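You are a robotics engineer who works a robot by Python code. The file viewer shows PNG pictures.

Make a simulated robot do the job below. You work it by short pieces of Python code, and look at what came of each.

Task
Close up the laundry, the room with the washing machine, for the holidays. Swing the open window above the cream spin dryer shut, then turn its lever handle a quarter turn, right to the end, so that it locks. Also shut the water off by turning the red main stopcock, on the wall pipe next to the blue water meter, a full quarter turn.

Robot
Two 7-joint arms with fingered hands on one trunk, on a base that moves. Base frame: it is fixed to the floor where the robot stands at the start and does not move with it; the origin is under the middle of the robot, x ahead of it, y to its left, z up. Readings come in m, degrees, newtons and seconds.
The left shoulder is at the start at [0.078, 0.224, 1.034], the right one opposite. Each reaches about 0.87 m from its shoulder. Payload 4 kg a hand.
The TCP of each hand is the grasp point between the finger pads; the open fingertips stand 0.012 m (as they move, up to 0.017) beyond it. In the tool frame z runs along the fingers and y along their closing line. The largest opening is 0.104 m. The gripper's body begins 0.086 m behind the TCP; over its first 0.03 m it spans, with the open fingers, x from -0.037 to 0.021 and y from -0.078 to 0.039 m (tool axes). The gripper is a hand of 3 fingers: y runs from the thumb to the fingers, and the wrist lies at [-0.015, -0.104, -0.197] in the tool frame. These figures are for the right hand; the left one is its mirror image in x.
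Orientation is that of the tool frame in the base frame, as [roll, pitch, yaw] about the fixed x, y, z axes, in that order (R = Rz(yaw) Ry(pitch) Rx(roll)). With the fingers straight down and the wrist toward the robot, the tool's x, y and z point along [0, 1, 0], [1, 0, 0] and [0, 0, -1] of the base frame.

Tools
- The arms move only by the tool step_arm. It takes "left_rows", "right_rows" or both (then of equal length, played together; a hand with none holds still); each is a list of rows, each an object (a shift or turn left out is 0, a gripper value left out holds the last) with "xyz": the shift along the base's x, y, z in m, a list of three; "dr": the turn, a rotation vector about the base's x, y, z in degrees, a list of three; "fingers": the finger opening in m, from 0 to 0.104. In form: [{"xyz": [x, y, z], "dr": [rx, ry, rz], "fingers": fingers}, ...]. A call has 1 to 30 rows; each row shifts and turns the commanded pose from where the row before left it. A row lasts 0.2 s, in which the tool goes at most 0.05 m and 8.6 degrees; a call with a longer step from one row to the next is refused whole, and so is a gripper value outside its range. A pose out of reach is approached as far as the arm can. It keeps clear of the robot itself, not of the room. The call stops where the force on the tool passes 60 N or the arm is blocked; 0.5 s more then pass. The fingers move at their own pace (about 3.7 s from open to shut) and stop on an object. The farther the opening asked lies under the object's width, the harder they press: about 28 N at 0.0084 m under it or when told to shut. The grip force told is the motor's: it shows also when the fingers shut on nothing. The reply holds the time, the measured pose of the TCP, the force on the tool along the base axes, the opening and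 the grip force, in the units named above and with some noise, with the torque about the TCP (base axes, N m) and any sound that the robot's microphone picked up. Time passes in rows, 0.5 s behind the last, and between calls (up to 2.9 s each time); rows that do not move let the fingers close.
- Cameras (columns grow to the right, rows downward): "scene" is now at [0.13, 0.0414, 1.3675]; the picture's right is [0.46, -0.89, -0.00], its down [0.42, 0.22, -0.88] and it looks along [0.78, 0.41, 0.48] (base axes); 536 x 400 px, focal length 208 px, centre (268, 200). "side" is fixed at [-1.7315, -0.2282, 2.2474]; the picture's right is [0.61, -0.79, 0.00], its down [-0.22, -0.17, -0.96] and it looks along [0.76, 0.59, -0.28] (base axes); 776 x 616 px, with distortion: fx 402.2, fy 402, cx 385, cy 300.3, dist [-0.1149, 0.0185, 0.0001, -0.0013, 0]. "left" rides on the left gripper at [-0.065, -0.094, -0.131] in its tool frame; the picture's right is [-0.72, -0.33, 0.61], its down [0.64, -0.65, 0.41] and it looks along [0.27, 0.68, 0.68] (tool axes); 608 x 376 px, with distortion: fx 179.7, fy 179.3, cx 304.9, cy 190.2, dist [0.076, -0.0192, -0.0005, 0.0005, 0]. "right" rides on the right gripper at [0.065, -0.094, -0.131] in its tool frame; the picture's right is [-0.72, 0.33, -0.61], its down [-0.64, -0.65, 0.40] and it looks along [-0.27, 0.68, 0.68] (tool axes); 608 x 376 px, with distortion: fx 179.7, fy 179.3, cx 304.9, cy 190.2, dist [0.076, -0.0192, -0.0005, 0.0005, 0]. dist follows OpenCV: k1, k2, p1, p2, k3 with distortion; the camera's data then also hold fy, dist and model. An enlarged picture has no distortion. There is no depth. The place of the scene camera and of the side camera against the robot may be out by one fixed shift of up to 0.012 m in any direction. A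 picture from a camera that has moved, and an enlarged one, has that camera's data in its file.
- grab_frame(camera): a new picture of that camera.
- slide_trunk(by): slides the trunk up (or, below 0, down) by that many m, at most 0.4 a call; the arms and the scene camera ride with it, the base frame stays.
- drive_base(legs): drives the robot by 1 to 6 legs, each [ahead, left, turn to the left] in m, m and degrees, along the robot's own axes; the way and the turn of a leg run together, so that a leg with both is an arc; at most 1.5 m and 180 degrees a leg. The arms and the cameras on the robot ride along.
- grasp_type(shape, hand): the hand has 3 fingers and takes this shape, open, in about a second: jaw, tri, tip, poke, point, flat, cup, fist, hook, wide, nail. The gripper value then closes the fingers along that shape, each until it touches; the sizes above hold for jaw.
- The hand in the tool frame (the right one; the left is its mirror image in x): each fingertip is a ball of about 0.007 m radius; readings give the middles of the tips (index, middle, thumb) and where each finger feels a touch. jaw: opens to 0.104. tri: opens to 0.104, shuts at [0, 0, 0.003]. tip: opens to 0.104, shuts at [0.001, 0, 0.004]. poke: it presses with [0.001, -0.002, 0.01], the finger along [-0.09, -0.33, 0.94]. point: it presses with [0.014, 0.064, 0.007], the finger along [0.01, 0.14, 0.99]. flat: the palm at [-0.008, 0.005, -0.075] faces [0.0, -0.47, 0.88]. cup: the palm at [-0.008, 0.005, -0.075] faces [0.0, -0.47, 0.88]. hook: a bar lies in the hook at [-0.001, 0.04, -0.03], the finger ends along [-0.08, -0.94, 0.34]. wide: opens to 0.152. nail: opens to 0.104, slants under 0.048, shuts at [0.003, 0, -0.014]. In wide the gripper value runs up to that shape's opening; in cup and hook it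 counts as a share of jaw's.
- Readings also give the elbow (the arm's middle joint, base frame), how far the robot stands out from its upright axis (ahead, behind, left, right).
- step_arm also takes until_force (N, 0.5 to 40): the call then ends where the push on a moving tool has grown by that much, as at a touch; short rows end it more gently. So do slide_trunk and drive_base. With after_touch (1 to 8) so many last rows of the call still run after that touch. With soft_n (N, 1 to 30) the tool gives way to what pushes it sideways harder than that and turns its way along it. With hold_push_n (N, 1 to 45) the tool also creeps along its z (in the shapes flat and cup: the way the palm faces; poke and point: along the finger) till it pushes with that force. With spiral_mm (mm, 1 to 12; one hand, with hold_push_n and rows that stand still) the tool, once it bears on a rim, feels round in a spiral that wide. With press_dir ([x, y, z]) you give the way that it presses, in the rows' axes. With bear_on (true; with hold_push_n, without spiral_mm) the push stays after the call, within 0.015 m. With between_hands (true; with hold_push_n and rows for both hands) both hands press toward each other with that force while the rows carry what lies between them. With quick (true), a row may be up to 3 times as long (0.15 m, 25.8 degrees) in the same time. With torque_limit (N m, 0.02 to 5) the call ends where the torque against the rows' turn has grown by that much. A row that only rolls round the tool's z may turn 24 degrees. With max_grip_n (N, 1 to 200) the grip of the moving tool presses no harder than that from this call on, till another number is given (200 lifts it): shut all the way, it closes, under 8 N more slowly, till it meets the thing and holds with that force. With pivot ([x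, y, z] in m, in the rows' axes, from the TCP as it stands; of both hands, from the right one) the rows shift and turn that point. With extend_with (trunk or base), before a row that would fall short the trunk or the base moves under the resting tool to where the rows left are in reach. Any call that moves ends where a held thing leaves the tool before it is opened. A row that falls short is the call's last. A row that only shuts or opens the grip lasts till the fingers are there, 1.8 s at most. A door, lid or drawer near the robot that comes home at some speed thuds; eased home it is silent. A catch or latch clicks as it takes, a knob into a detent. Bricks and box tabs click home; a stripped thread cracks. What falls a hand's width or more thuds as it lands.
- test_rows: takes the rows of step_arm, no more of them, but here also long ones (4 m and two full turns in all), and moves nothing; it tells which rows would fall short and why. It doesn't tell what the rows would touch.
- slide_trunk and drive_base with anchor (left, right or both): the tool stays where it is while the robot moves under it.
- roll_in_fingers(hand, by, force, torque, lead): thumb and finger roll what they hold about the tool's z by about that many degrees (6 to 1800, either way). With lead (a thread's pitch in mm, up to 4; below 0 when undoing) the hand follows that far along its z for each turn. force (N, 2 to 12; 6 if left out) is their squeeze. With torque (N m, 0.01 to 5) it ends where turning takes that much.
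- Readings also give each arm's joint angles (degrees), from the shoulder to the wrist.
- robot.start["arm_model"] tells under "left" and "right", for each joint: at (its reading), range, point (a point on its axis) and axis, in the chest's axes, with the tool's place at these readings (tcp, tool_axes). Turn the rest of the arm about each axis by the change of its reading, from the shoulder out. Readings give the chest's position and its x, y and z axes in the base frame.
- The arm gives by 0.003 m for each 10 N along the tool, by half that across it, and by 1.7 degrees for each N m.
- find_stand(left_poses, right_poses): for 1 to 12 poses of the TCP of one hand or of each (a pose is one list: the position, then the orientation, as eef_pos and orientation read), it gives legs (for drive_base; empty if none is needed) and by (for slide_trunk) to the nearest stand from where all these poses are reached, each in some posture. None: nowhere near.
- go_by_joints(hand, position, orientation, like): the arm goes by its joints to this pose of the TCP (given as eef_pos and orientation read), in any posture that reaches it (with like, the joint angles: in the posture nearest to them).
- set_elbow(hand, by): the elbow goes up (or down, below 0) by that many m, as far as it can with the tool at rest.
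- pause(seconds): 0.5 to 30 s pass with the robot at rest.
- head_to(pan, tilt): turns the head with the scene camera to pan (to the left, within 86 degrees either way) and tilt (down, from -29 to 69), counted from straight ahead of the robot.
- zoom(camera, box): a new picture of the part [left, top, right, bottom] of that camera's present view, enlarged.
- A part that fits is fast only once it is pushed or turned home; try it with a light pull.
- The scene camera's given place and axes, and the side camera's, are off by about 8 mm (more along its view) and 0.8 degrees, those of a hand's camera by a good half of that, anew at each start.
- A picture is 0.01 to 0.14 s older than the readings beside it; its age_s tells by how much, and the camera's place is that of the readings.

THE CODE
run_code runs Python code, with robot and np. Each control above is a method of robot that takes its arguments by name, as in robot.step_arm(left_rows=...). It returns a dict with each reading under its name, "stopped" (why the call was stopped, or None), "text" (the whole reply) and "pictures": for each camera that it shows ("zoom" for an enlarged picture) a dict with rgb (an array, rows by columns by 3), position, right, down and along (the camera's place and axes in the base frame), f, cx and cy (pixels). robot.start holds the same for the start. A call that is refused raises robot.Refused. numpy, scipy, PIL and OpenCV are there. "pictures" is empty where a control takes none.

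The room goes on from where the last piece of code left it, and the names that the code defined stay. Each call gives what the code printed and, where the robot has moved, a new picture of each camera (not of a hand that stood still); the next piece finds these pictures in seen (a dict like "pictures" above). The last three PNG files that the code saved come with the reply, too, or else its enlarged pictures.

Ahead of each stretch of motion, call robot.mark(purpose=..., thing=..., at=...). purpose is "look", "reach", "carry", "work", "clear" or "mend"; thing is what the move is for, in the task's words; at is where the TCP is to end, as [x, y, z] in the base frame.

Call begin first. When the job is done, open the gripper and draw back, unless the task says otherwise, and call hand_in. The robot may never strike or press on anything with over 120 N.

Request:
begin()

```text
The code runs in /workdir/runs/start0.
time: 0.0
left_eef_pos: [0.454, 0.3361, 0.9792]
left_orientation: [-179.9, 0.0, 90.0]
left_contact_force: [0.2, 0.2, -0.3]
left_moment: [0.0, 0.01, 0.01]
left_finger_gap: 0.1036
left_finger_force: 0.1
left_shape: jaw
left_fingertips: [[-0.007, 0.0573, 0.0032], [0.0112, 0.0588, 0.0044], [0.0, -0.0592, 0.0018]]
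left_joint angles: [23.6, 72.1, 15.8, 129.0, 74.2, -103.0, 38.6]
left_elbow: [0.1773, 0.5228, 0.9675]
right_eef_pos: [0.5928, -0.1296, 1.13]
right_orientation: [179.9, 0.1, 90.0]
right_contact_force: [0.3, -0.6, -0.2]
right_moment: [-0.01, 0.01, 0.0]
right_finger_gap: 0.1036
right_finger_force: 0.2
right_shape: jaw
right_fingertips: [[0.0056, 0.0586, 0.0034], [-0.011, 0.0588, 0.004], [0.0007, -0.0585, 0.0021]]
right_joint angles: [99.1, 58.4, -52.0, 92.7, -101.4, 98.4, -126.3]
right_elbow: [0.3407, -0.3861, 1.1709]
trunk travel left (down, up): [-0.448, 0.492]
robot x, y, heading: [0.0054, -0.0003, 0.0]
stands out: [0.668, 0.343, 0.604, 0.459]
chest position: [0.0037, 0.0011, 1.031]
chest axes: [[1.0, 0.0, -0.0023], [0.0, 1.0, -0.0009], [0.0023, 0.0009, 1.0]]
head pan, tilt: [27.5, -28.6]
at 0 s; pictures: scene, right, left, side
```

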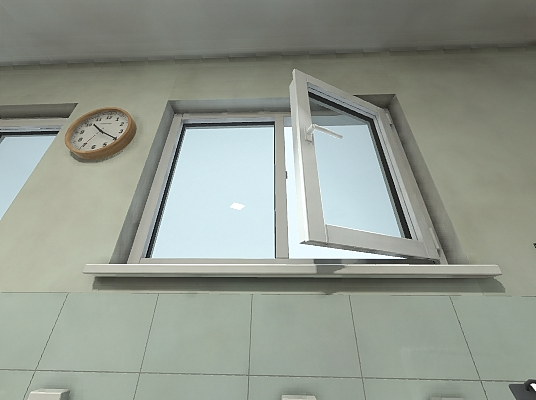

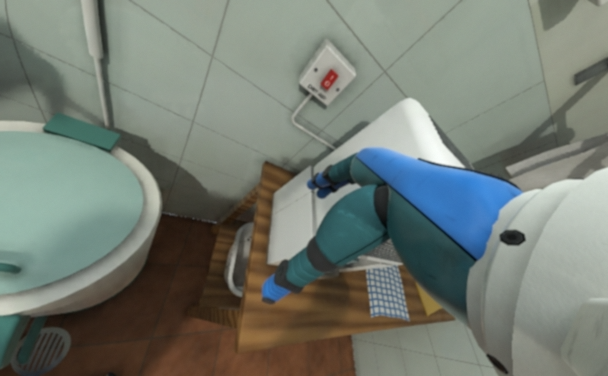

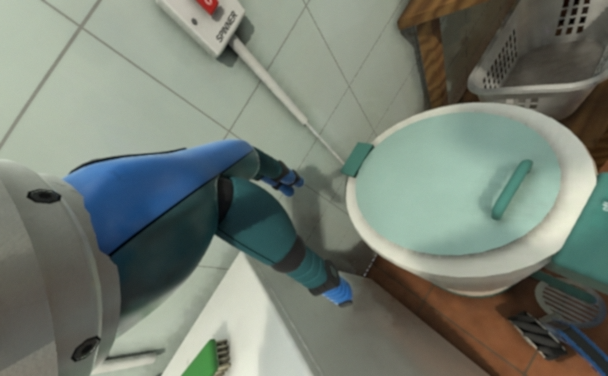

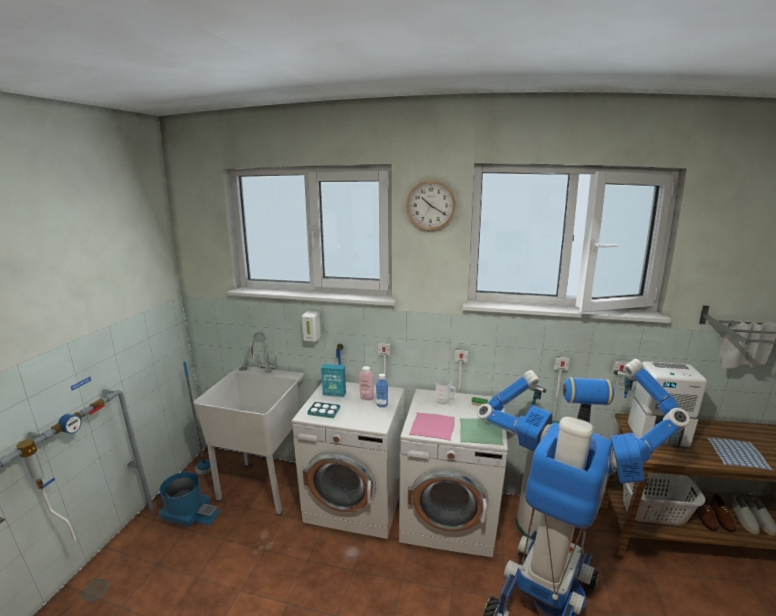

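```python
import json
s=robot.start
print(s.keys())
for k,v in s['pictures'].items():
    print(k,{a:b for a,b in v.items() if a!='rgb'})
print(s['arm_model'])
r1=robot.zoom(camera='scene',box=[270,90,390,180])
r2=robot.zoom(camera='side',box=[540,150,720,330])
r3=robot.zoom(camera='side',box=[0,360,160,490])
for r in (r1,r2,r3):
    print(r['text'])
    print({a:b for a,b in r['pictures']['zoom'].items() if a!='rgb'}, r['pictures']['zoom']['rgb'].shape)
```

```text
dict_keys(['stopped', 'text', 'time', 'left_eef_pos', 'left_orientation', 'left_contact_force', 'left_moment', 'left_finger_gap', 'left_finger_force', 'left_shape', 'left_fingertips', 'left_joint angles', 'left_elbow', 'right_eef_pos', 'right_orientation', 'right_contact_force', 'right_moment', 'right_finger_gap', 'right_finger_force', 'right_shape', 'right_fingertips', 'right_joint angles', 'right_elbow', 'trunk travel left (down, up)', 'robot x, y, heading', 'stands out', 'chest position', 'chest axes', 'head pan, tilt', 'pictures', 'arm_model'])
scene {'position': array([0.13  , 0.0414, 1.3675]), 'right': array([ 4.625e-01, -8.866e-01, -3.000e-04]), 'down': array([ 0.423 ,  0.221 , -0.8788]), 'along': array([0.7792, 0.4063, 0.4773]), 'f': 208.3, 'cx': 268.0, 'cy': 200.0, 'age_s': 0.039}
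right {'position': array([ 0.4998, -0.0634,  1.2618]), 'right': array([ 0.329 , -0.7185,  0.6129]), 'down': array([-0.6518, -0.6424, -0.4031]), 'along': array([ 0.6833, -0.2668, -0.6797]), 'f': 179.7, 'cx': 304.9, 'cy': 190.2, 'fy': 179.3, 'dist': array([ 0.076 , -0.0192, -0.0005,  0.0005,  0.    ]), 'model': 'radial', 'age_s': 0.028}
left {'position': array([0.3607, 0.2719, 1.1103]), 'right': array([-0.3265, -0.7195, -0.6129]), 'down': array([-0.6527,  0.6407, -0.4044]), 'along': array([ 0.6836,  0.2681, -0.6788]), 'f': 179.7, 'cx': 304.9, 'cy': 190.2, 'fy': 179.3, 'dist': array([ 0.076 , -0.0192, -0.0005,  0.0005,  0.    ]), 'model': 'radial', 'age_s': 0.017}
side {'position': array([-1.7315, -0.2282,  2.2474]), 'right': array([ 0.6147, -0.7887,  0.    ]), 'down': array([-0.2216, -0.1727, -0.9597]), 'along': array([ 0.757,  0.59 , -0.281]), 'f': 402.2, 'cx': 385.0, 'cy': 300.3, 'fy': 402.0, 'dist': array([-1.149e-01,  1.850e-02,  1.000e-04, -1.300e-03,  0.000e+00]), 'model': 'radial', 'age_s': 0.1}
{'left': {'at': [23.59, 72.06, 15.85, 128.96, 74.21, -103.05, 38.62], 'range': [[-66.0, 170.0], [-23.0, 147.0], [-147.0, 147.0], [2.0, 144.0], [-164.0, 164.0], [-115.0, 115.0], [-172.0, 172.0]], 'point': [[0.0676, 0.1541, 0.0012], [0.0759, 0.2236, 0.0029], [0.098, 0.3136, -0.0221], [0.1735, 0.5228, -0.0622], [0.2419, 0.4819, 0.0087], [0.3441, 0.3495, 0.1479], [0.3774, 0.3495, 0.1041]], 'axis': [[0.0007, -0.9551, -0.2964], [0.9156, -0.1186, 0.3843], [-0.2309, -0.9374, 0.2607], [0.5668, -0.3474, -0.747], [-0.4698, 0.6086, -0.6395], [-0.497, -0.781, -0.3782], [-0.6047, -0.0009, 0.7965]], 'slides': [False, False, False, False, False, False, False], 'tcp': [0.4493, 0.3346, -0.049], 'tool_axes': [[-0.0002, 1.0, 0.001], [1.0, 0.0002, 0.0036], [0.0036, 0.001, -1.0]]}, 'right': {'at':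 [99.08, 58.38, -51.96, 92.7, -101.43, 98.36, -126.31], 'range': [[-66.0, 170.0], [-23.0, 147.0], [-147.0, 147.0], [2.0, 144.0], [-164.0, 164.0], [-115.0, 115.0], [-172.0, 172.0]], 'point': [[0.0676, -0.1559, 0.0009], [0.088, -0.2189, 0.0238], [0.1592, -0.2759, 0.0535], [0.3379, -0.386, 0.1373], [0.3995, -0.3211, 0.1955], [0.4819, -0.1477, 0.298], [0.5151, -0.1477, 0.2542]], 'axis': [[-0.0007, -0.9556, 0.2947], [0.16, -0.291, -0.9432], [0.7423, -0.5944, 0.3093], [-0.527, -0.2328, 0.8174], [0.3784, 0.7969, 0.4709], [-0.6415, 0.5926, -0.4872], [0.6052, 0.0006, -0.7961]], 'slides': [False, False, False, False, False, False, False], 'tcp': [0.5871, -0.1324, 0.1012], 'tool_axes': [[0.0, 1.0, 0.0008], [1.0, 0.0, 0.0042], [0.0042, 0.0008, -1.0]]}}
4.45 times; it has an f, cx and cy of its own
{'position': array([0.13  , 0.0414, 1.3675]), 'right': array([ 4.625e-01, -8.866e-01, -3.000e-04]), 'down': array([ 0.423 ,  0.221 , -0.8788]), 'along': array([0.7792, 0.4063, 0.4773]), 'f': 926.0, 'cx': -7.6, 'cy': 488.9, 'age_s': 0.039} (400, 536, 3)
3.08 times; it has an f, cx and cy of its own
{'position': array([-1.7315, -0.2282,  2.2474]), 'right': array([ 0.6147, -0.7887,  0.    ]), 'down': array([-0.2216, -0.1727, -0.9597]), 'along': array([ 0.757,  0.59 , -0.281]), 'f': 1238.4, 'cx': -430.5, 'cy': 515.6, 'age_s': 0.1} (616, 776, 3)
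3.76 times; it has an f, cx and cy of its own
{'position': array([-1.7315, -0.2282,  2.2474]), 'right': array([ 0.6147, -0.7887,  0.    ]), 'down': array([-0.2216, -0.1727, -0.9597]), 'along': array([ 0.757,  0.59 , -0.281]), 'f': 1511.0, 'cx': 1653.6, 'cy': -217.1, 'age_s': 0.1} (616, 776, 3)
at 0 s; pictures: 002_zoom.png, 003_zoom.png, 004_zoom.png
```

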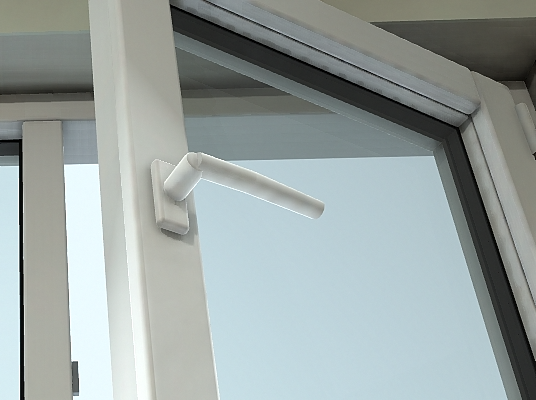

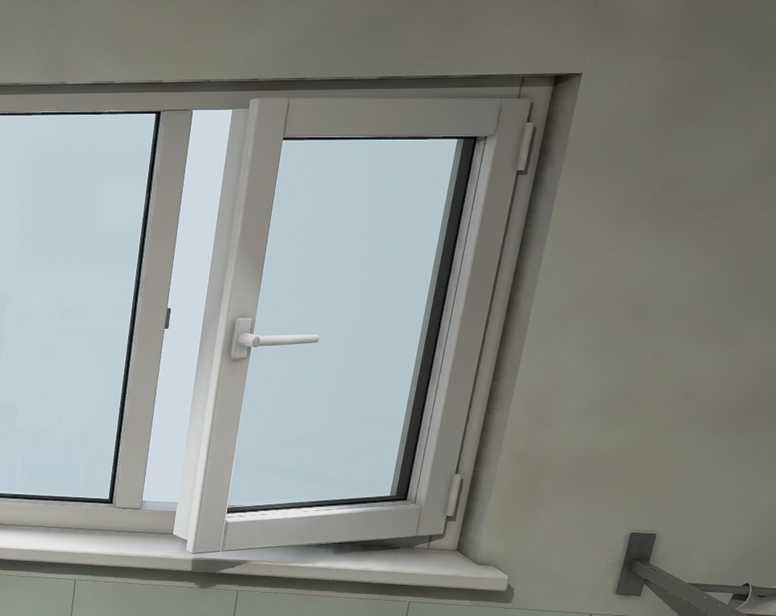

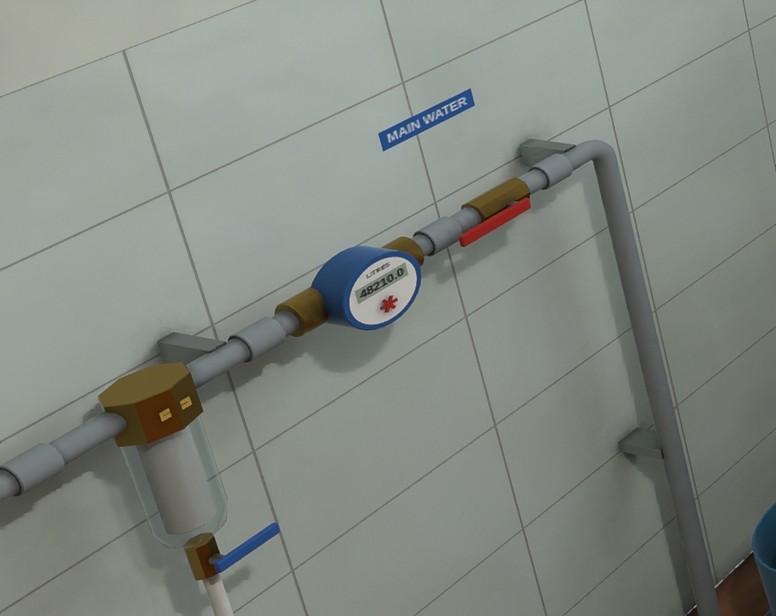

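```python
import cv2
from PIL import Image
from scipy.spatial.transform import Rotation as Rot
np.set_printoptions(precision=4,suppress=True)
def ray(p,u,v):
    if 'dist' in p and p['dist'] is not None:
        K=np.array([[p['f'],0,p['cx']],[0,p.get('fy',p['f']),p['cy']],[0,0,1]])
        x,y=cv2.undistortPointsIter(np.array([[[u,v]]],float),K,np.array(p['dist'],float),None,None,(3,100,1e-10))[0,0]
    else:
        x,y=(u-p['cx'])/p['f'],(v-p['cy'])/p['f']
    d=p['along']+x*p['right']+y*p['down']
    return np.array(p['position'],float),d/np.linalg.norm(d)
def proj(p,X):
    d=np.array(X,float)-p['position']
    c=np.array([d@p['right'],d@p['down'],d@p['along']])
    if 'dist' in p and p['dist'] is not None:
        K=np.array([[p['f'],0,p['cx']],[0,p.get('fy',p['f']),p['cy']],[0,0,1]])
        return cv2.projectPoints(c[None],np.zeros(3),np.zeros(3),K,np.array(p['dist'],float))[0][0,0]
    return np.array([p['cx']+p['f']*c[0]/c[2],p['cy']+p['f']*c[1]/c[2]])
def tri(*rays):
    A=np.zeros((3,3));b=np.zeros(3)
    for o,d in rays:
        M=np.eye(3)-np.outer(d,d);A+=M;b+=M@o
    X=np.linalg.solve(A,b)
    return X,[round(float(np.linalg.norm(np.cross(X-o,d))),4) for o,d in rays]
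def hit(r,n,c):
    o,d=r;n=np.array(n,float);t=(c-n@o)/(n@d);return o+t*d
def save(p,name,scale=1):
    im=Image.fromarray(p['rgb'] if isinstance(p,dict) else p)
    if scale!=1: im=im.resize((int(im.width*scale),int(im.height*scale)),Image.LANCZOS)
    im.save(name)
Z1=r1['pictures']['zoom'];Z2=r2['pictures']['zoom'];Z3=r3['pictures']['zoom']
P0=s['pictures']
print('elbow',tri(ray(Z1,194,162),ray(Z2,255,341)))
print('tip',tri(ray(Z1,319,210),ray(Z2,318,338)))
print('base',tri(ray(Z1,172,195),ray(Z2,243,339)))
Z4=robot.zoom(camera='scene',box=[360,190,480,280])['pictures']['zoom']
Z5=robot.zoom(camera='scene',box=[270,190,390,280])['pictures']['zoom']
Z6=robot.zoom(camera='scene',box=[270,55,410,160])['pictures']['zoom']
```

```text
elbow (array([0.6595, 0.144 , 1.9389]), [0.0044, 0.0044])
tip (array([0.7579, 0.0651, 1.9396]), [0.0029, 0.0029])
base (array([0.6835, 0.1682, 1.9376]), [0.003, 0.003])
at 0 s; pictures: 005_zoom.png, 006_zoom.png, 007_zoom.png
```

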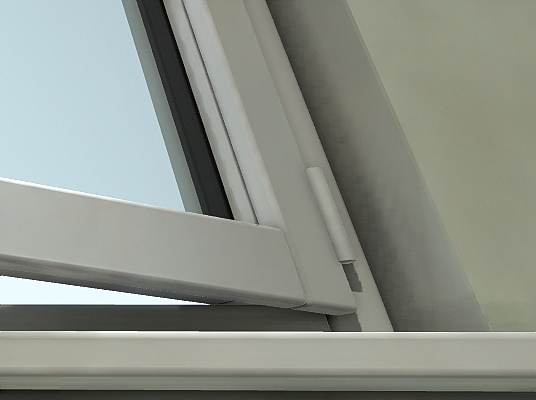

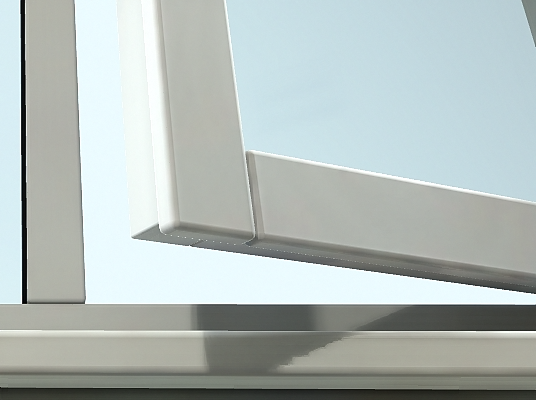

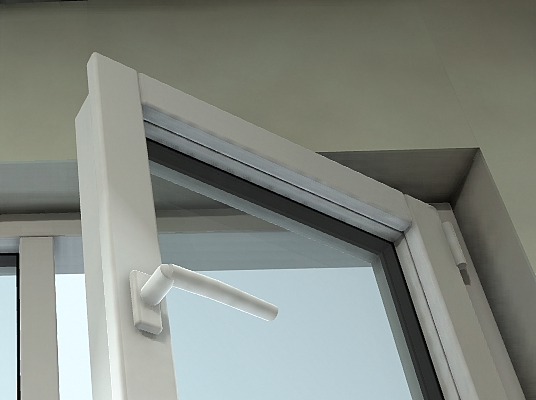

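```python
print('low hinge top',tri(ray(Z4,314,169),ray(Z2,458,475)))
print('low hinge bot',tri(ray(Z4,348,262),ray(Z2,450,516)))
print('up hinge top',tri(ray(Z6,446,222),ray(Z2,530,123)))
print('up hinge bot',tri(ray(Z6,462,263),ray(Z2,521,170)))
print('sash top free corner',tri(ray(Z6,95,52),ray(Z2,258,99)))
print('sash bot free corner',tri(ray(Z5,174,226),ray(Z2,193,552)))
print('sash bot hinge corner',tri(ray(Z4,355,311),ray(Z2,444,533)))
print('reveal top right',tri(ray(Z6,480,148),ray(Z2,582,73)))
print('sill right', tri(ray(P0['scene'],498,265),ray(Z2,507,577)))
print('sill left', tri(ray(P0['scene'],85,265),ray(P0['side'],463,306)))
print('reveal top left', tri(ray(P0['scene'],168,100),ray(P0['side'],474,164)))
print('clock', tri(ray(P0['scene'],100,131),ray(P0['side'],430,205)))
print('keeper',tri(ray(Z1,75,378),ray(Z2,168,318)))
print('mullion top right',tri(ray(Z1,62,121),ray(Z2,192,111)))
print('mullion top left',tri(ray(Z1,23,121),ray(Z2,166,112)))
print('mullion bot right',tri(ray(Z5,85,303),ray(Z2,141,508)))
Z7=robot.zoom(camera='side',box=[470,330,776,616])['pictures']['zoom']
Z8=robot.zoom(camera='side',box=[280,200,380,280])['pictures']['zoom']
Z9=robot.zoom(camera='side',box=[60,380,130,436])['pictures']['zoom']
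```

```text
low hinge top (array([ 1.0993, -0.1616,  1.6597]), [0.0038, 0.0038])
low hinge bot (array([ 1.1027, -0.1614,  1.5783]), [0.0028, 0.0028])
up hinge top (array([ 1.083 , -0.1627,  2.2961]), [0.006, 0.006])
up hinge bot (array([ 1.0848, -0.1632,  2.2172]), [0.0055, 0.0055])
sash top free corner (array([0.6641, 0.1925, 2.3332]), [0.0072, 0.0072])
sash bot free corner (array([0.6803, 0.1999, 1.5437]), [0.0007, 0.0007])
sash bot hinge corner (array([ 1.1152, -0.1567,  1.5407]), [0.0021, 0.0021])
reveal top right (array([ 1.0495, -0.2217,  2.3739]), [0.0081, 0.0081])
sill right (array([ 1.0178, -0.2682,  1.4977]), [0.0059, 0.0059])
sill left (array([0.4628, 0.8632, 1.5039]), [0.0035, 0.0035])
reveal top left (array([0.5231, 0.8581, 2.3689]), [0.0071, 0.0071])
clock (array([0.3917, 1.0785, 2.1249]), [0.0028, 0.0028])
keeper (array([0.887 , 0.3386, 1.9404]), [0.0014, 0.0014])
mullion top right (array([0.8759, 0.3384, 2.3227]), [0.0059, 0.0059])
mullion top left (array([0.8524, 0.3793, 2.321 ]), [0.0041, 0.0041])
mullion bot right (array([0.8896, 0.3448, 1.5546]), [0.0019, 0.0019])
at 0 s; pictures: 008_zoom.png, 009_zoom.png, 010_zoom.png
```

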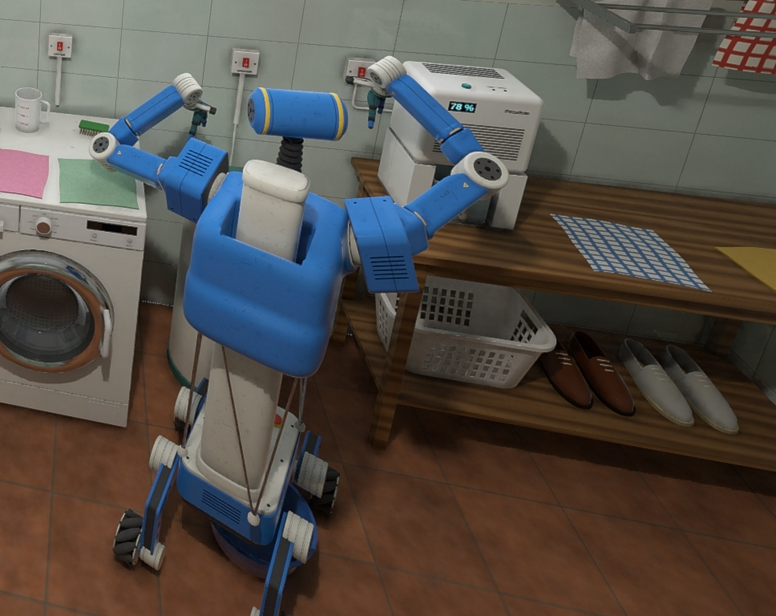

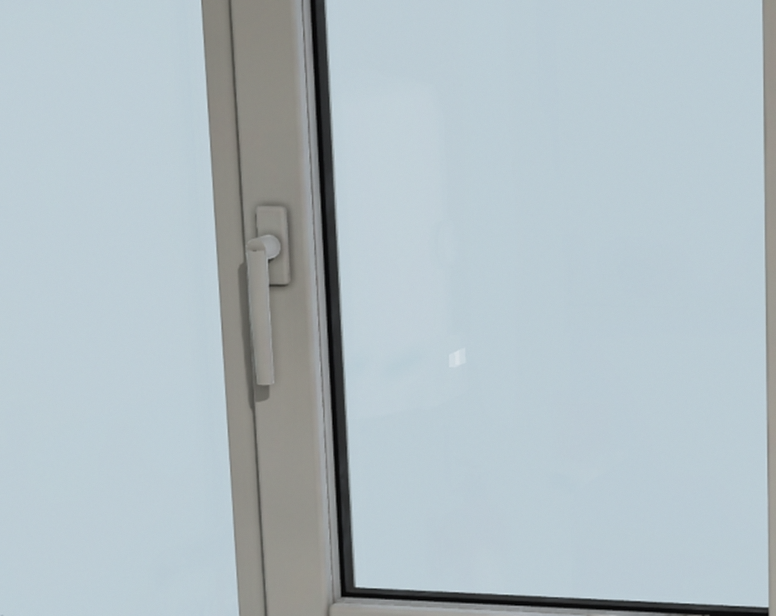

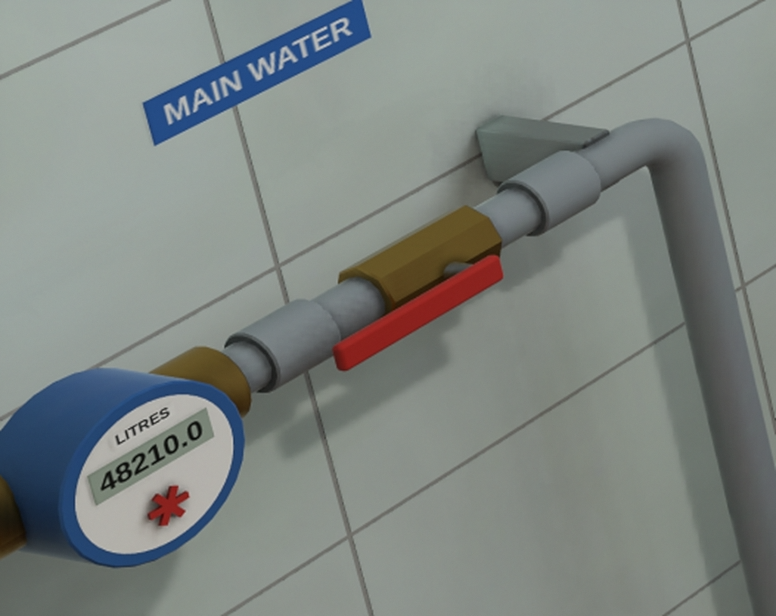

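```python
th=np.radians(26.5)
N=np.array([np.cos(th),np.sin(th),0]);T=np.array([-np.sin(th),np.cos(th),0]);UP=np.array([0,0,1.])
def room(X): return np.array([X@N,X@T,X[2]])
def fl(p,u,v,z=0): 
    X=hit(ray(p,u,v),UP,z);return X,room(X)
S=P0['side']
for nm,(p,u,v,z) in {'wm2 FR':(Z7,127,427,0),'wm2 FL':(S,399,543,0),'wm1 FR':(S,388,539,0),'wm1 FL':(S,303,524,0),'shelf leg':(Z7,378,448,0),'dryer left':(Z7,168,360,0.02),'wall floor':(Z7,150,303,0),
  'wheel RL':(Z7,128,540,0.07),'wheel FR':(Z7,328,492,0.07),'wheel FL':(Z7,182,410,0.07),'pipe floor':(S,152,508,0),'left wall floor':(S,40,610,0),'left wall floor2':(S,130,521,0),'sink leg':(S,279,514,0),'sink leg2':(S,218,499,0),'bucket':(S,185,523,0),'drain':(S,95,589,0)}.items():
    print(nm,*fl(p,u,v,z))
L=P0['left'];R=P0['right']
X,e=tri(ray(L,358,159),ray(R,82,133));print('dryer hinge',X,room(X),e)
X,e=tri(ray(L,527,165),ray(R,16,268));print('dryer handle end',X,room(X),e)
save(L,'L.png',2);save(R,'R.png',2)
Z10=robot.zoom(camera='side',box=[0,330,360,616])['pictures']['zoom'];save(Z10,'z10.png')
```

```text
wm2 FR [0.1574 0.3689 0.    ] [0.3054 0.2599 0.    ]
wm2 FL [-0.1089  0.9178  0.    ] [0.3121 0.87   0.    ]
wm1 FR [-0.1272  0.9952  0.    ] [0.3303 0.9474 0.    ]
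wm1 FL [-0.3946  1.5349  0.    ] [0.3317 1.5497 0.    ]
shelf leg [ 0.5963 -0.3156  0.    ] [ 0.3928 -0.5485  0.    ]
dryer left [0.4928 0.3498 0.02  ] [0.5971 0.0932 0.02  ]
wall floor [0.7465 0.514  0.    ] [0.8974 0.1269 0.    ]
wheel RL [-0.2292  0.211   0.07  ] [-0.111   0.2911  0.07  ]
wheel FR [ 0.2697 -0.2119  0.07  ] [ 0.1468 -0.3099  0.07  ]
wheel FL [0.2722 0.228  0.07  ] [0.3453 0.0826 0.07  ]
pipe floor [-1.0352  2.4906  0.    ] [0.1849 2.6908 0.    ]
left wall floor [-1.8439  2.1724  0.    ] [-0.6808  2.7669  0.    ]
left wall floor2 [-1.2015  2.4819  0.    ] [0.0322 2.7572 0.    ]
sink leg [-0.4434  1.7369  0.    ] [0.3782 1.7523 0.    ]
sink leg2 [-0.6514  2.2059  0.    ] [0.4013 2.2648 0.    ]
bucket [-0.9371  2.1708  0.    ] [0.13   2.3609 0.    ]
drain [-1.5715  2.0837  0.    ] [-0.4766  2.566   0.    ]
dryer hinge [0.7019 0.2487 0.7324] [ 0.7391 -0.0906  0.7324] [0.0047, 0.0047]
dryer handle end [0.4727 0.0964 0.7448] [ 0.466  -0.1247  0.7448] [0.005, 0.005]
at 0 s; pictures: L.png, R.png, z10.png
```

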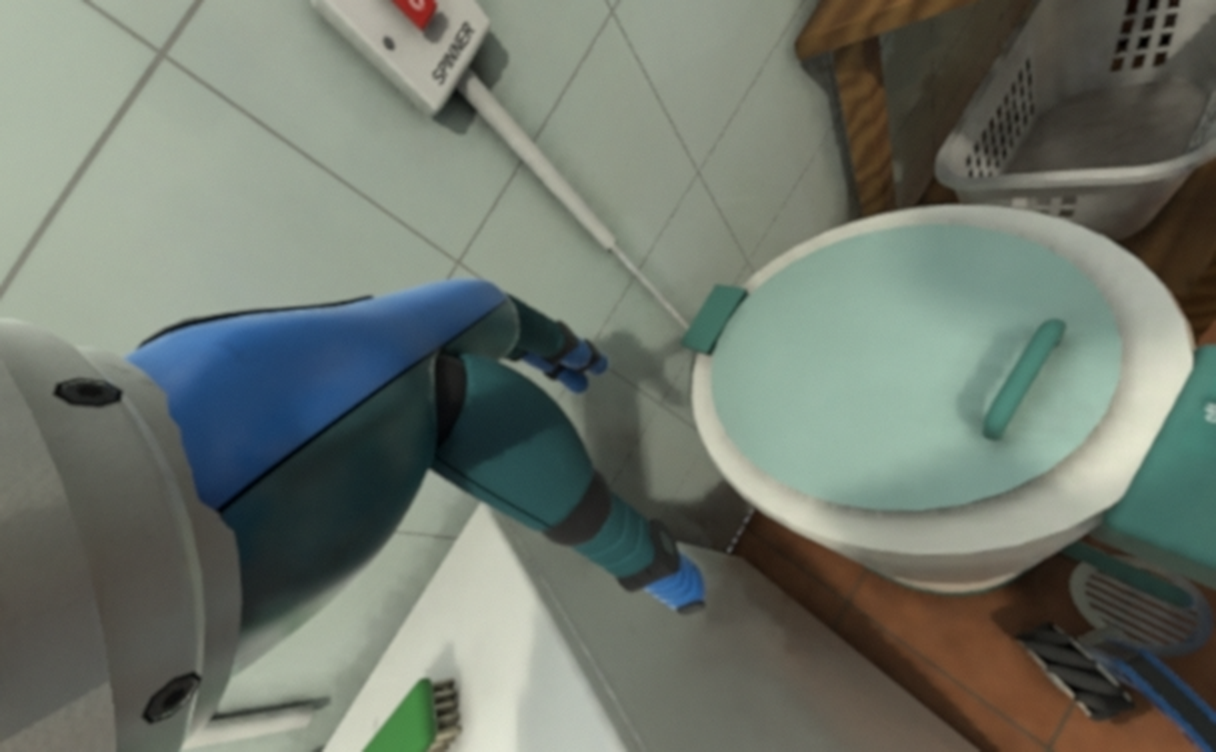

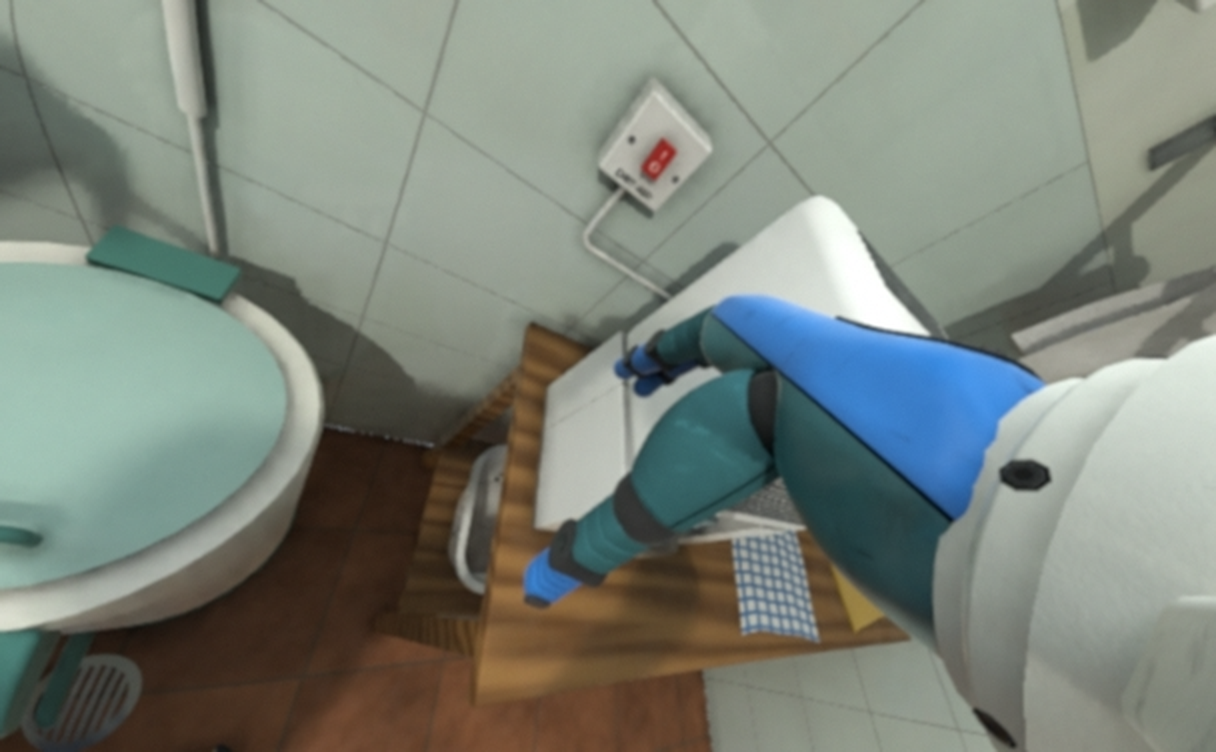

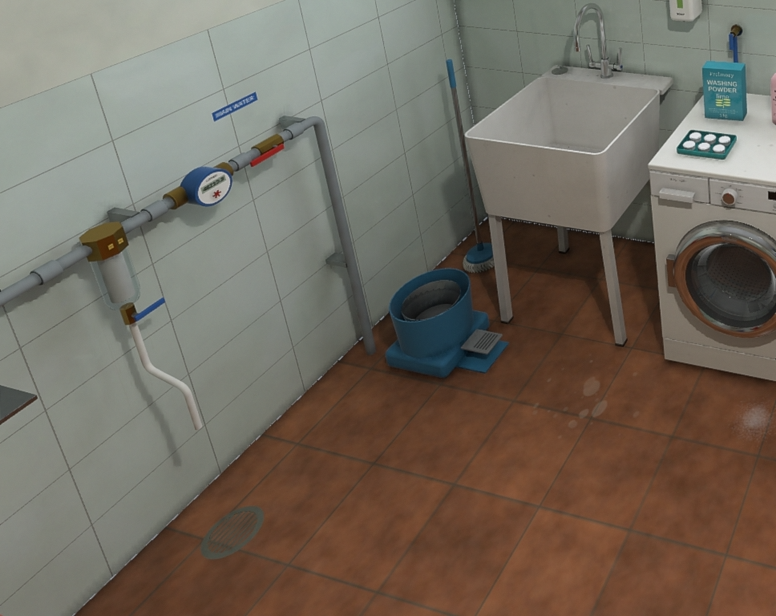

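```python
from scipy.optimize import least_squares
AM=s['arm_model']
def fk(hand,q,allp=False):
    m=AM[hand];Rm=np.eye(3);t=np.zeros(3);pts=[]
    for i in range(7):
        p=np.array(m['point'][i]);a=np.array(m['axis'][i]);a=a/np.linalg.norm(a)
        pts.append(Rm@p+t)
        Ri=Rot.from_rotvec(a*np.radians(q[i]-m['at'][i])).as_matrix()
        t=t+Rm@(p-Ri@p);Rm=Rm@Ri
    P=Rm@np.array(m['tcp'])+t;Rt=Rm@np.array(m['tool_axes']).T
    return (P,Rt,np.array(pts)) if allp else (P,Rt)
def ik(hand,P,Rt,q0,reg=1e-4,margin=3):
    m=AM[hand];rg=np.array(m['range']);lo=rg[:,0]+margin;hi=rg[:,1]-margin
    q0=np.clip(q0,lo+1e-3,hi-1e-3)
    def f(q):
        p,r=fk(hand,q)
        return np.r_[p-P,0.3*Rot.from_matrix(r@Rt.T).as_rotvec(),reg*np.radians(q-q0)*10]
    r=least_squares(f,q0,bounds=(lo,hi),x_scale=50,max_nfev=60)
    return r.x,np.linalg.norm(r.fun[:6])
def frame(z,y):
    z=np.array(z,float);z/=np.linalg.norm(z);y=np.array(y,float);y=y-(y@z)*z;y/=np.linalg.norm(y)
    return np.c_[np.cross(y,z),y,z]
def rpy(Rm): return Rot.from_matrix(Rm).as_euler('xyz',degrees=True)
def rmat(o): return Rot.from_euler('xyz',o,degrees=True).as_matrix()
def rv(ax,deg): 
    ax=np.array(ax,float);return Rot.from_rotvec(ax/np.linalg.norm(ax)*np.radians(deg)).as_matrix()
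H=np.array([1.092,-0.162,1.939])
E0=np.array([0.6595,0.144,1.939])
a0=np.radians(50.8);n0=np.array([np.cos(a0),np.sin(a0),0]);l0=np.array([np.sin(a0),-np.cos(a0),0])
def poses(d,tilt=0,yaw=0,sgn=1):
    G=E0+d*l0
    Rg=rv(UP,yaw)@rv(l0,tilt)@frame(n0,sgn*UP)
    out=[(G-0.08*Rg[:,2],Rg),(G,Rg)]
    for sw in (12,24.3):
        Q=rv(UP,-sw);out.append((H+Q@(G-H),Q@Rg))
    E=H+Q@(E0-H);n=Q@n0;Gc,Rc=out[-1]
    for tt in (30,60,92):
        W=rv(n,tt);out.append((E+W@(Gc-E),W@Rc))
    return out
for tilt,yaw in ((0,0),(20,0),(0,-15),(20,-15)):
    ps=poses(0.07,tilt,yaw)
    pl=[list(p)+list(rpy(r)) for p,r in ps]
    print(tilt,yaw)
    print(' L',robot.find_stand(left_poses=pl)['text'])
    print(' R',robot.find_stand(right_poses=pl)['text'])
print([p for p,r in ps])
```

```text
0 0
 L legs: [[0.15, -0.15, 0.0], [0.0, 0.0, -30.0]]
by: 0.4
 R legs: [[0.0, 0.0, 90.0]]
by: 0.4
20 0
 L legs: None
by: None
 R legs: [[0.0, 0.075, 0.0], [0.0, 0.0, 90.0]]
by: 0.4
0 -15
 L legs: None
by: None
 R legs: [[0.0, 0.075, 0.0], [0.0, 0.0, 90.0]]
by: 0.4
20 -15
 L legs: None
by: None
 R legs: None
by: None
[array([0.6528, 0.0558, 1.9116]), array([0.7137, 0.0998, 1.939 ]), array([0.7764, 0.1727, 1.939 ]), array([0.855 , 0.2322, 1.939 ]), array([0.8508, 0.2406, 1.904 ]), array([0.8394, 0.2635, 1.8784]), array([0.8227, 0.2971, 1.869 ])]
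at 0 s; pictures: scene, side
```

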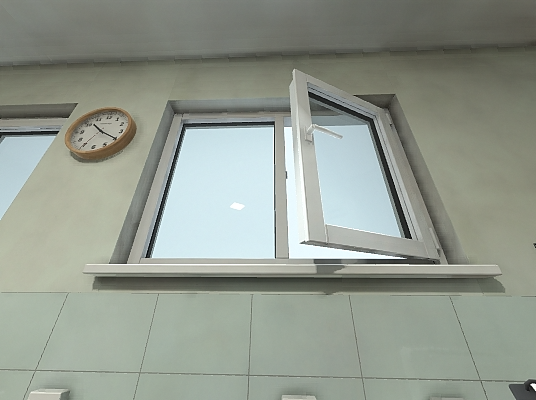

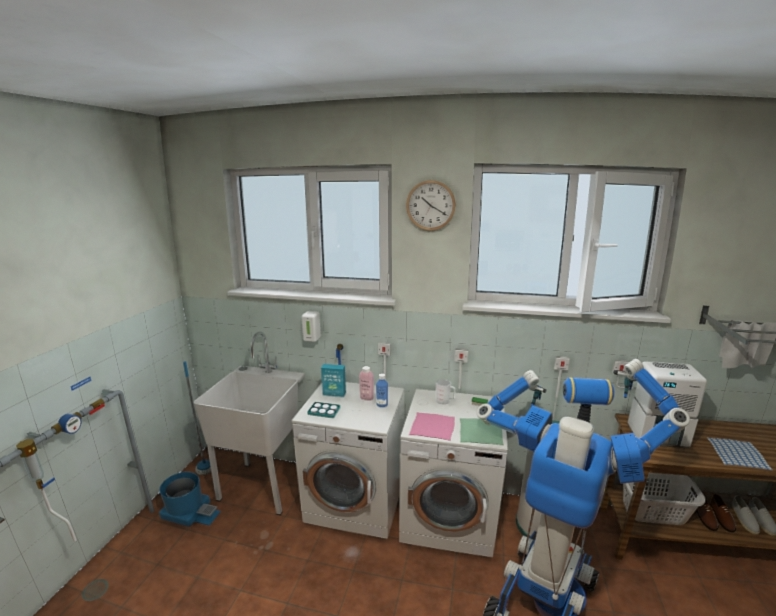

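```python
rng=np.random.default_rng(0)
def chest_at(x,y,hd,z): return np.array([x,y,z]),rv(UP,hd)
def best_ik(hand,P,Rt,ch,n=8,q0=None):
    c,Rc=ch;Pc=Rc.T@(P-c);Rtc=Rc.T@Rt
    rg=np.array(AM[hand]['range']);best=None
    for k in range(n):
        qq=q0 if (k==0 and q0 is not None) else rng.uniform(rg[:,0],rg[:,1])*0.8
        q,e=ik(hand,Pc,Rtc,qq,reg=1e-5)
        if best is None or e<best[1]: best=(q,e)
        if e<5e-4: break
    return best
import time
t0=time.time()
ch=chest_at(0.004,0.001,0,1.031+0.49)
for tilt,yaw in ((0,0),(0,-15),(0,-30),(-10,-20)):
    ps=poses(0.07,tilt,yaw);q=None
    print(tilt,yaw)
    for p,r in ps:
        q,e=best_ik('left',p,r,ch,4,q);print('  ',p,np.round(q),round(e,4))
print(time.time()-t0)
```

```text
0 0
   [0.6632 0.0378 1.939 ] [ 106.   -2.  -10.   46.  100.   74. -135.] 0.0
   [0.7137 0.0998 1.939 ] [ 105.    4.   -9.   40.  101.   68. -129.] 0.0
   [0.7764 0.1727 1.939 ] [ 100.   12.   -4.   44.  109.   51. -125.] 0.0
   [0.855  0.2322 1.939 ] [116.  14.  84.  11.  -8.  24. -75.] 0.0067
   [0.8508 0.2406 1.904 ] [ 97.  36. -31.  42. -19. -24.  29.] 0.0
   [0.8394 0.2635 1.8784] [104.  52. -59.  50.  39. -21. -20.] 0.0
   [0.8227 0.2971 1.869 ] [109.  54. -60.  43.  80. -38. -84.] 0.0
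0 -15
   [0.6489 0.053  1.939 ] [ 95.   0.  -7.  72. -67. -66.  33.] 0.0
   [0.7137 0.0998 1.939 ] [ 96.   6.  -5.  61. -67. -58.  42.] 0.0
   [0.7764 0.1727 1.939 ] [ 93.  14.   1.  59. -53. -40.  43.] 0.0
   [0.855  0.2322 1.939 ] [102.  24.   3.  27. -65. -14.  72.] 0.0
   [0.8508 0.2406 1.904 ] [ 104.   45.  -50.   40. -154.   15. -165.] 0.0
   [0.8394 0.2635 1.8784] [ 133.   45. -141.   35. -160.  -14. -105.] 0.0
   [0.8227 0.2971 1.869 ] [118.  36.  -9.  10.  43. -56. -99.] 0.0099
0 -30
   [0.639  0.0713 1.939 ] [113.  45. -62.  89.  -8. -84.  70.] 0.0
   [0.7137 0.0998 1.939 ] [112.  43. -65.  74. -11. -71.  75.] 0.0
   [0.7764 0.1727 1.939 ] [104.  49. -57.  66. -13. -45.  83.] 0.0
   [0.855  0.2322 1.939 ] [105.  38. -45.  26. -70.  -6. 134.] 0.0
   [0.8508 0.2406 1.904 ] [110.  41. -48.  22. -72.  20. 118.] 0.0
   [0.8394 0.2635 1.8784] [124.  31. 128.  11. 110.  46.  88.] 0.017
   [0.8227 0.2971 1.869 ] [120.  33.  28.  10.   6. -67. -93.] 0.0474
-10 -20
   [0.6461 0.0594 1.9529] [102.  -8.  10.  70. -66. -64.  22.] 0.0
   [0.7137 0.0998 1.939 ] [100.  -2.  12.  61. -66. -56.  29.] 0.0
   [0.7764 0.1727 1.939 ] [ 98.   7.  18.  59. -43. -41.  21.] 0.0
   [0.855  0.2322 1.939 ] [107.  22.  20.  24. -20. -16.  13.] 0.0
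   [0.8508 0.2406 1.904 ] [107.  26.  17.  27.  13. -33. -40.] 0.0
   [0.8394 0.2635 1.8784] [118.  28.  47.  11. -13. -43. -73.] 0.0037
   [0.8227 0.2971 1.869 ] [122.  36. -57.  11.  74. -55. -84.] 0.0227
3.0250813961029053
at 0 s; pictures: none, as the robot has not moved
```

```python
robot.mark(purpose='reach',thing='window lever handle',at=[0.454,0.336,1.465])
r=robot.slide_trunk(by=0.4);print(r['stopped'])
r=robot.slide_trunk(by=min(0.088,r['trunk travel left (down, up)'][1]));print(r['text'])
st=r
P1=robot.grab_frame(camera='scene')['pictures']['scene']
print({a:b for a,b in P1.items() if a!='rgb'})
def zoom_at(cam,p,X,w):
    u,v=proj(p,X);h=w*p['rgb'].shape[0]/p['rgb'].shape[1]
    Wd,Hh=p['rgb'].shape[1],p['rgb'].shape[0]
    l=min(max(u-w/2,0),Wd-w);t=min(max(v-h/2,0),Hh-h)
    return robot.zoom(camera=cam,box=[int(l),int(t),int(l+w),int(t+h)])['pictures']['zoom']
Y1=zoom_at('scene',P1,E0+0.03*l0,90)
Y2=zoom_at('scene',P1,[1.09,-0.16,2.26],90)
Y3=zoom_at('scene',P1,[1.09,-0.16,1.65],120)
```

```text
None
time: 6.9
left_eef_pos: [0.4545, 0.3371, 1.4664]
left_orientation: [-179.9, 0.1, 90.0]
left_contact_force: [-0.5, -0.4, 0.2]
left_moment: [0.0, -0.02, -0.04]
left_finger_gap: 0.1036
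left_finger_force: 0.1
left_shape: jaw
left_fingertips: [[-0.007, 0.0573, 0.0032], [0.0112, 0.0588, 0.0044], [0.0, -0.0592, 0.0018]]
left_joint angles: [23.4, 72.0, 15.9, 129.1, 74.1, -103.0, 38.7]
left_elbow: [0.1728, 0.5224, 1.4561]
right_eef_pos: [0.5925, -0.1301, 1.6182]
right_orientation: [-180.0, 0.1, 90.0]
right_contact_force: [-1.0, 0.4, 0.2]
right_moment: [-0.04, -0.01, 0.02]
right_finger_gap: 0.1036
right_finger_force: 0.0
right_shape: jaw
right_fingertips: [[0.0056, 0.0586, 0.0034], [-0.011, 0.0588, 0.004], [0.0007, -0.0585, 0.0021]]
right_joint angles: [99.0, 58.4, -51.9, 92.8, -101.4, 98.4, -126.3]
right_elbow: [0.3414, -0.3856, 1.6561]
trunk travel left (down, up): [-0.936, 0.004]
robot x, y, heading: [0.0054, -0.0003, 0.0]
stands out: [0.669, 0.343, 0.604, 0.46]
chest position: [0.0028, 0.0014, 1.5203]
chest axes: [[1.0, 0.0, -0.002], [0.0, 1.0, -0.0007], [0.002, 0.0007, 1.0]]
head pan, tilt: [27.5, -28.7]
{'position': array([0.1306, 0.0416, 1.8557]), 'right': array([ 0.4625, -0.8866, -0.0003]), 'down': array([ 0.4233,  0.2211, -0.8786]), 'along': array([0.779 , 0.4062, 0.4776]), 'f': 208.3, 'cx': 268.0, 'cy': 200.0, 'age_s': 0.024}
at 7 s; pictures: scene, right, left, side, 024_zoom.png, 025_zoom.png, 026_zoom.png
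```

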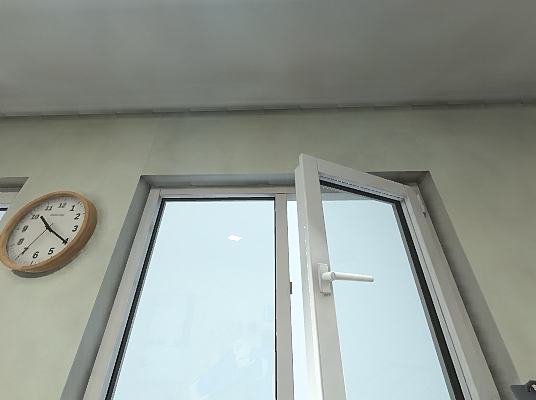

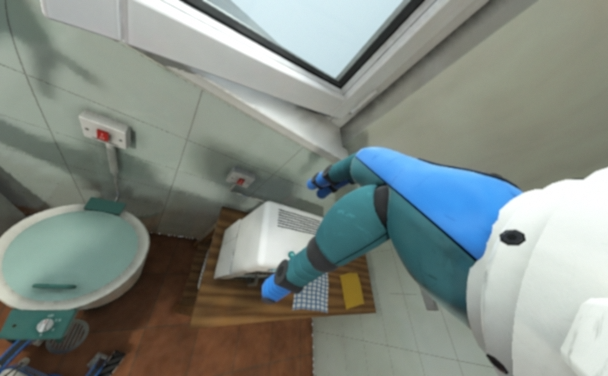

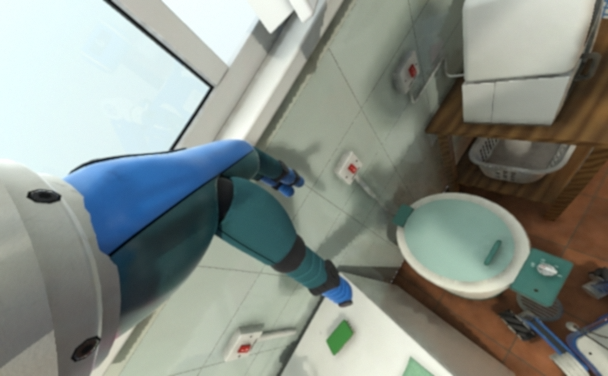

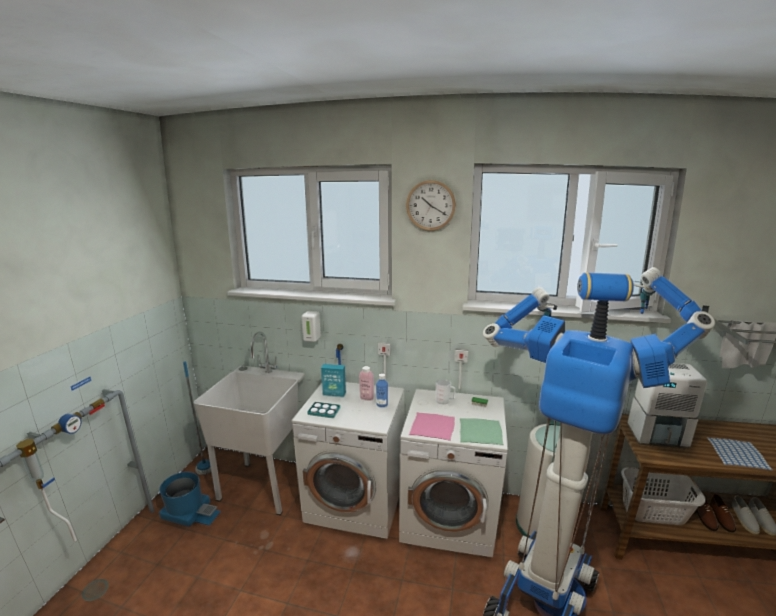

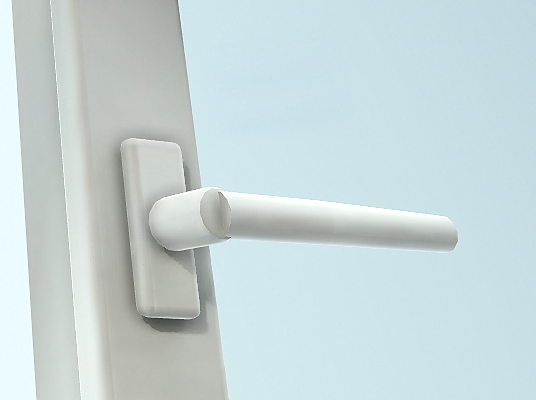

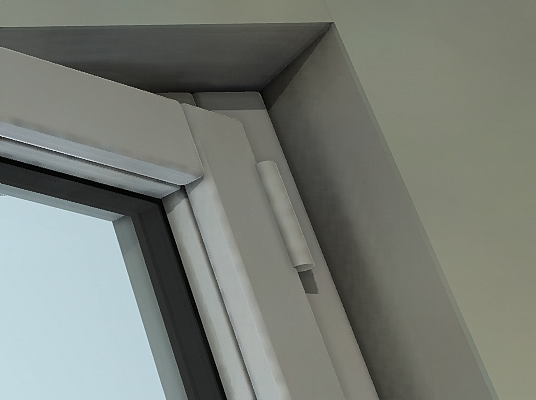

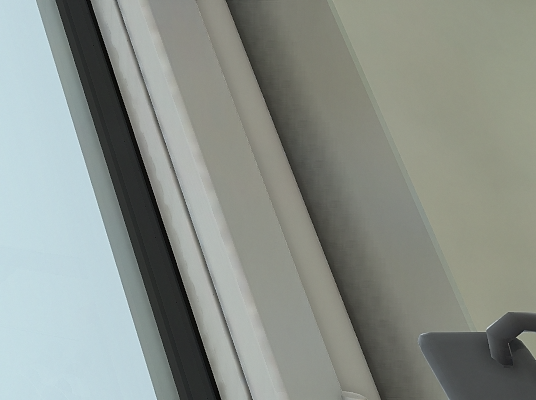

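```python
print('neck end',tri(ray(Z1,195,160),ray(Y1,216,214)))
print('tip',tri(ray(Z1,319,210),ray(Y1,451,234)))
print('up hinge top',tri(ray(Z6,446,222),ray(Y2,266,164)))
print('up hinge bot',tri(ray(Z6,462,264),ray(Y2,305,267)))
print('reveal top right',tri(ray(Z6,480,148),ray(Y2,333,22)))
L1=seen['left'];R1=seen['right']
Y4=robot.zoom(camera='scene',box=[255,145,345,212])['pictures']['zoom']
Y5=robot.zoom(camera='scene',box=[120,160,210,227])['pictures']['zoom']
Y6=robot.zoom(camera='right',box=[20,0,400,235])['pictures']['zoom']
```

```text
neck end (array([0.6514, 0.1397, 1.9318]), [0.0027, 0.0027])
tip (array([0.7493, 0.0635, 1.9314]), [0.0016, 0.0016])
up hinge top (array([ 1.0709, -0.163 ,  2.2821]), [0.0028, 0.0028])
up hinge bot (array([ 1.0747, -0.1629,  2.2045]), [0.0029, 0.0029])
reveal top right (array([ 1.0458, -0.2252,  2.3666]), [0.0031, 0.0031])
at 7 s; pictures: 028_zoom.png, 029_zoom.png, 030_zoom.png
```

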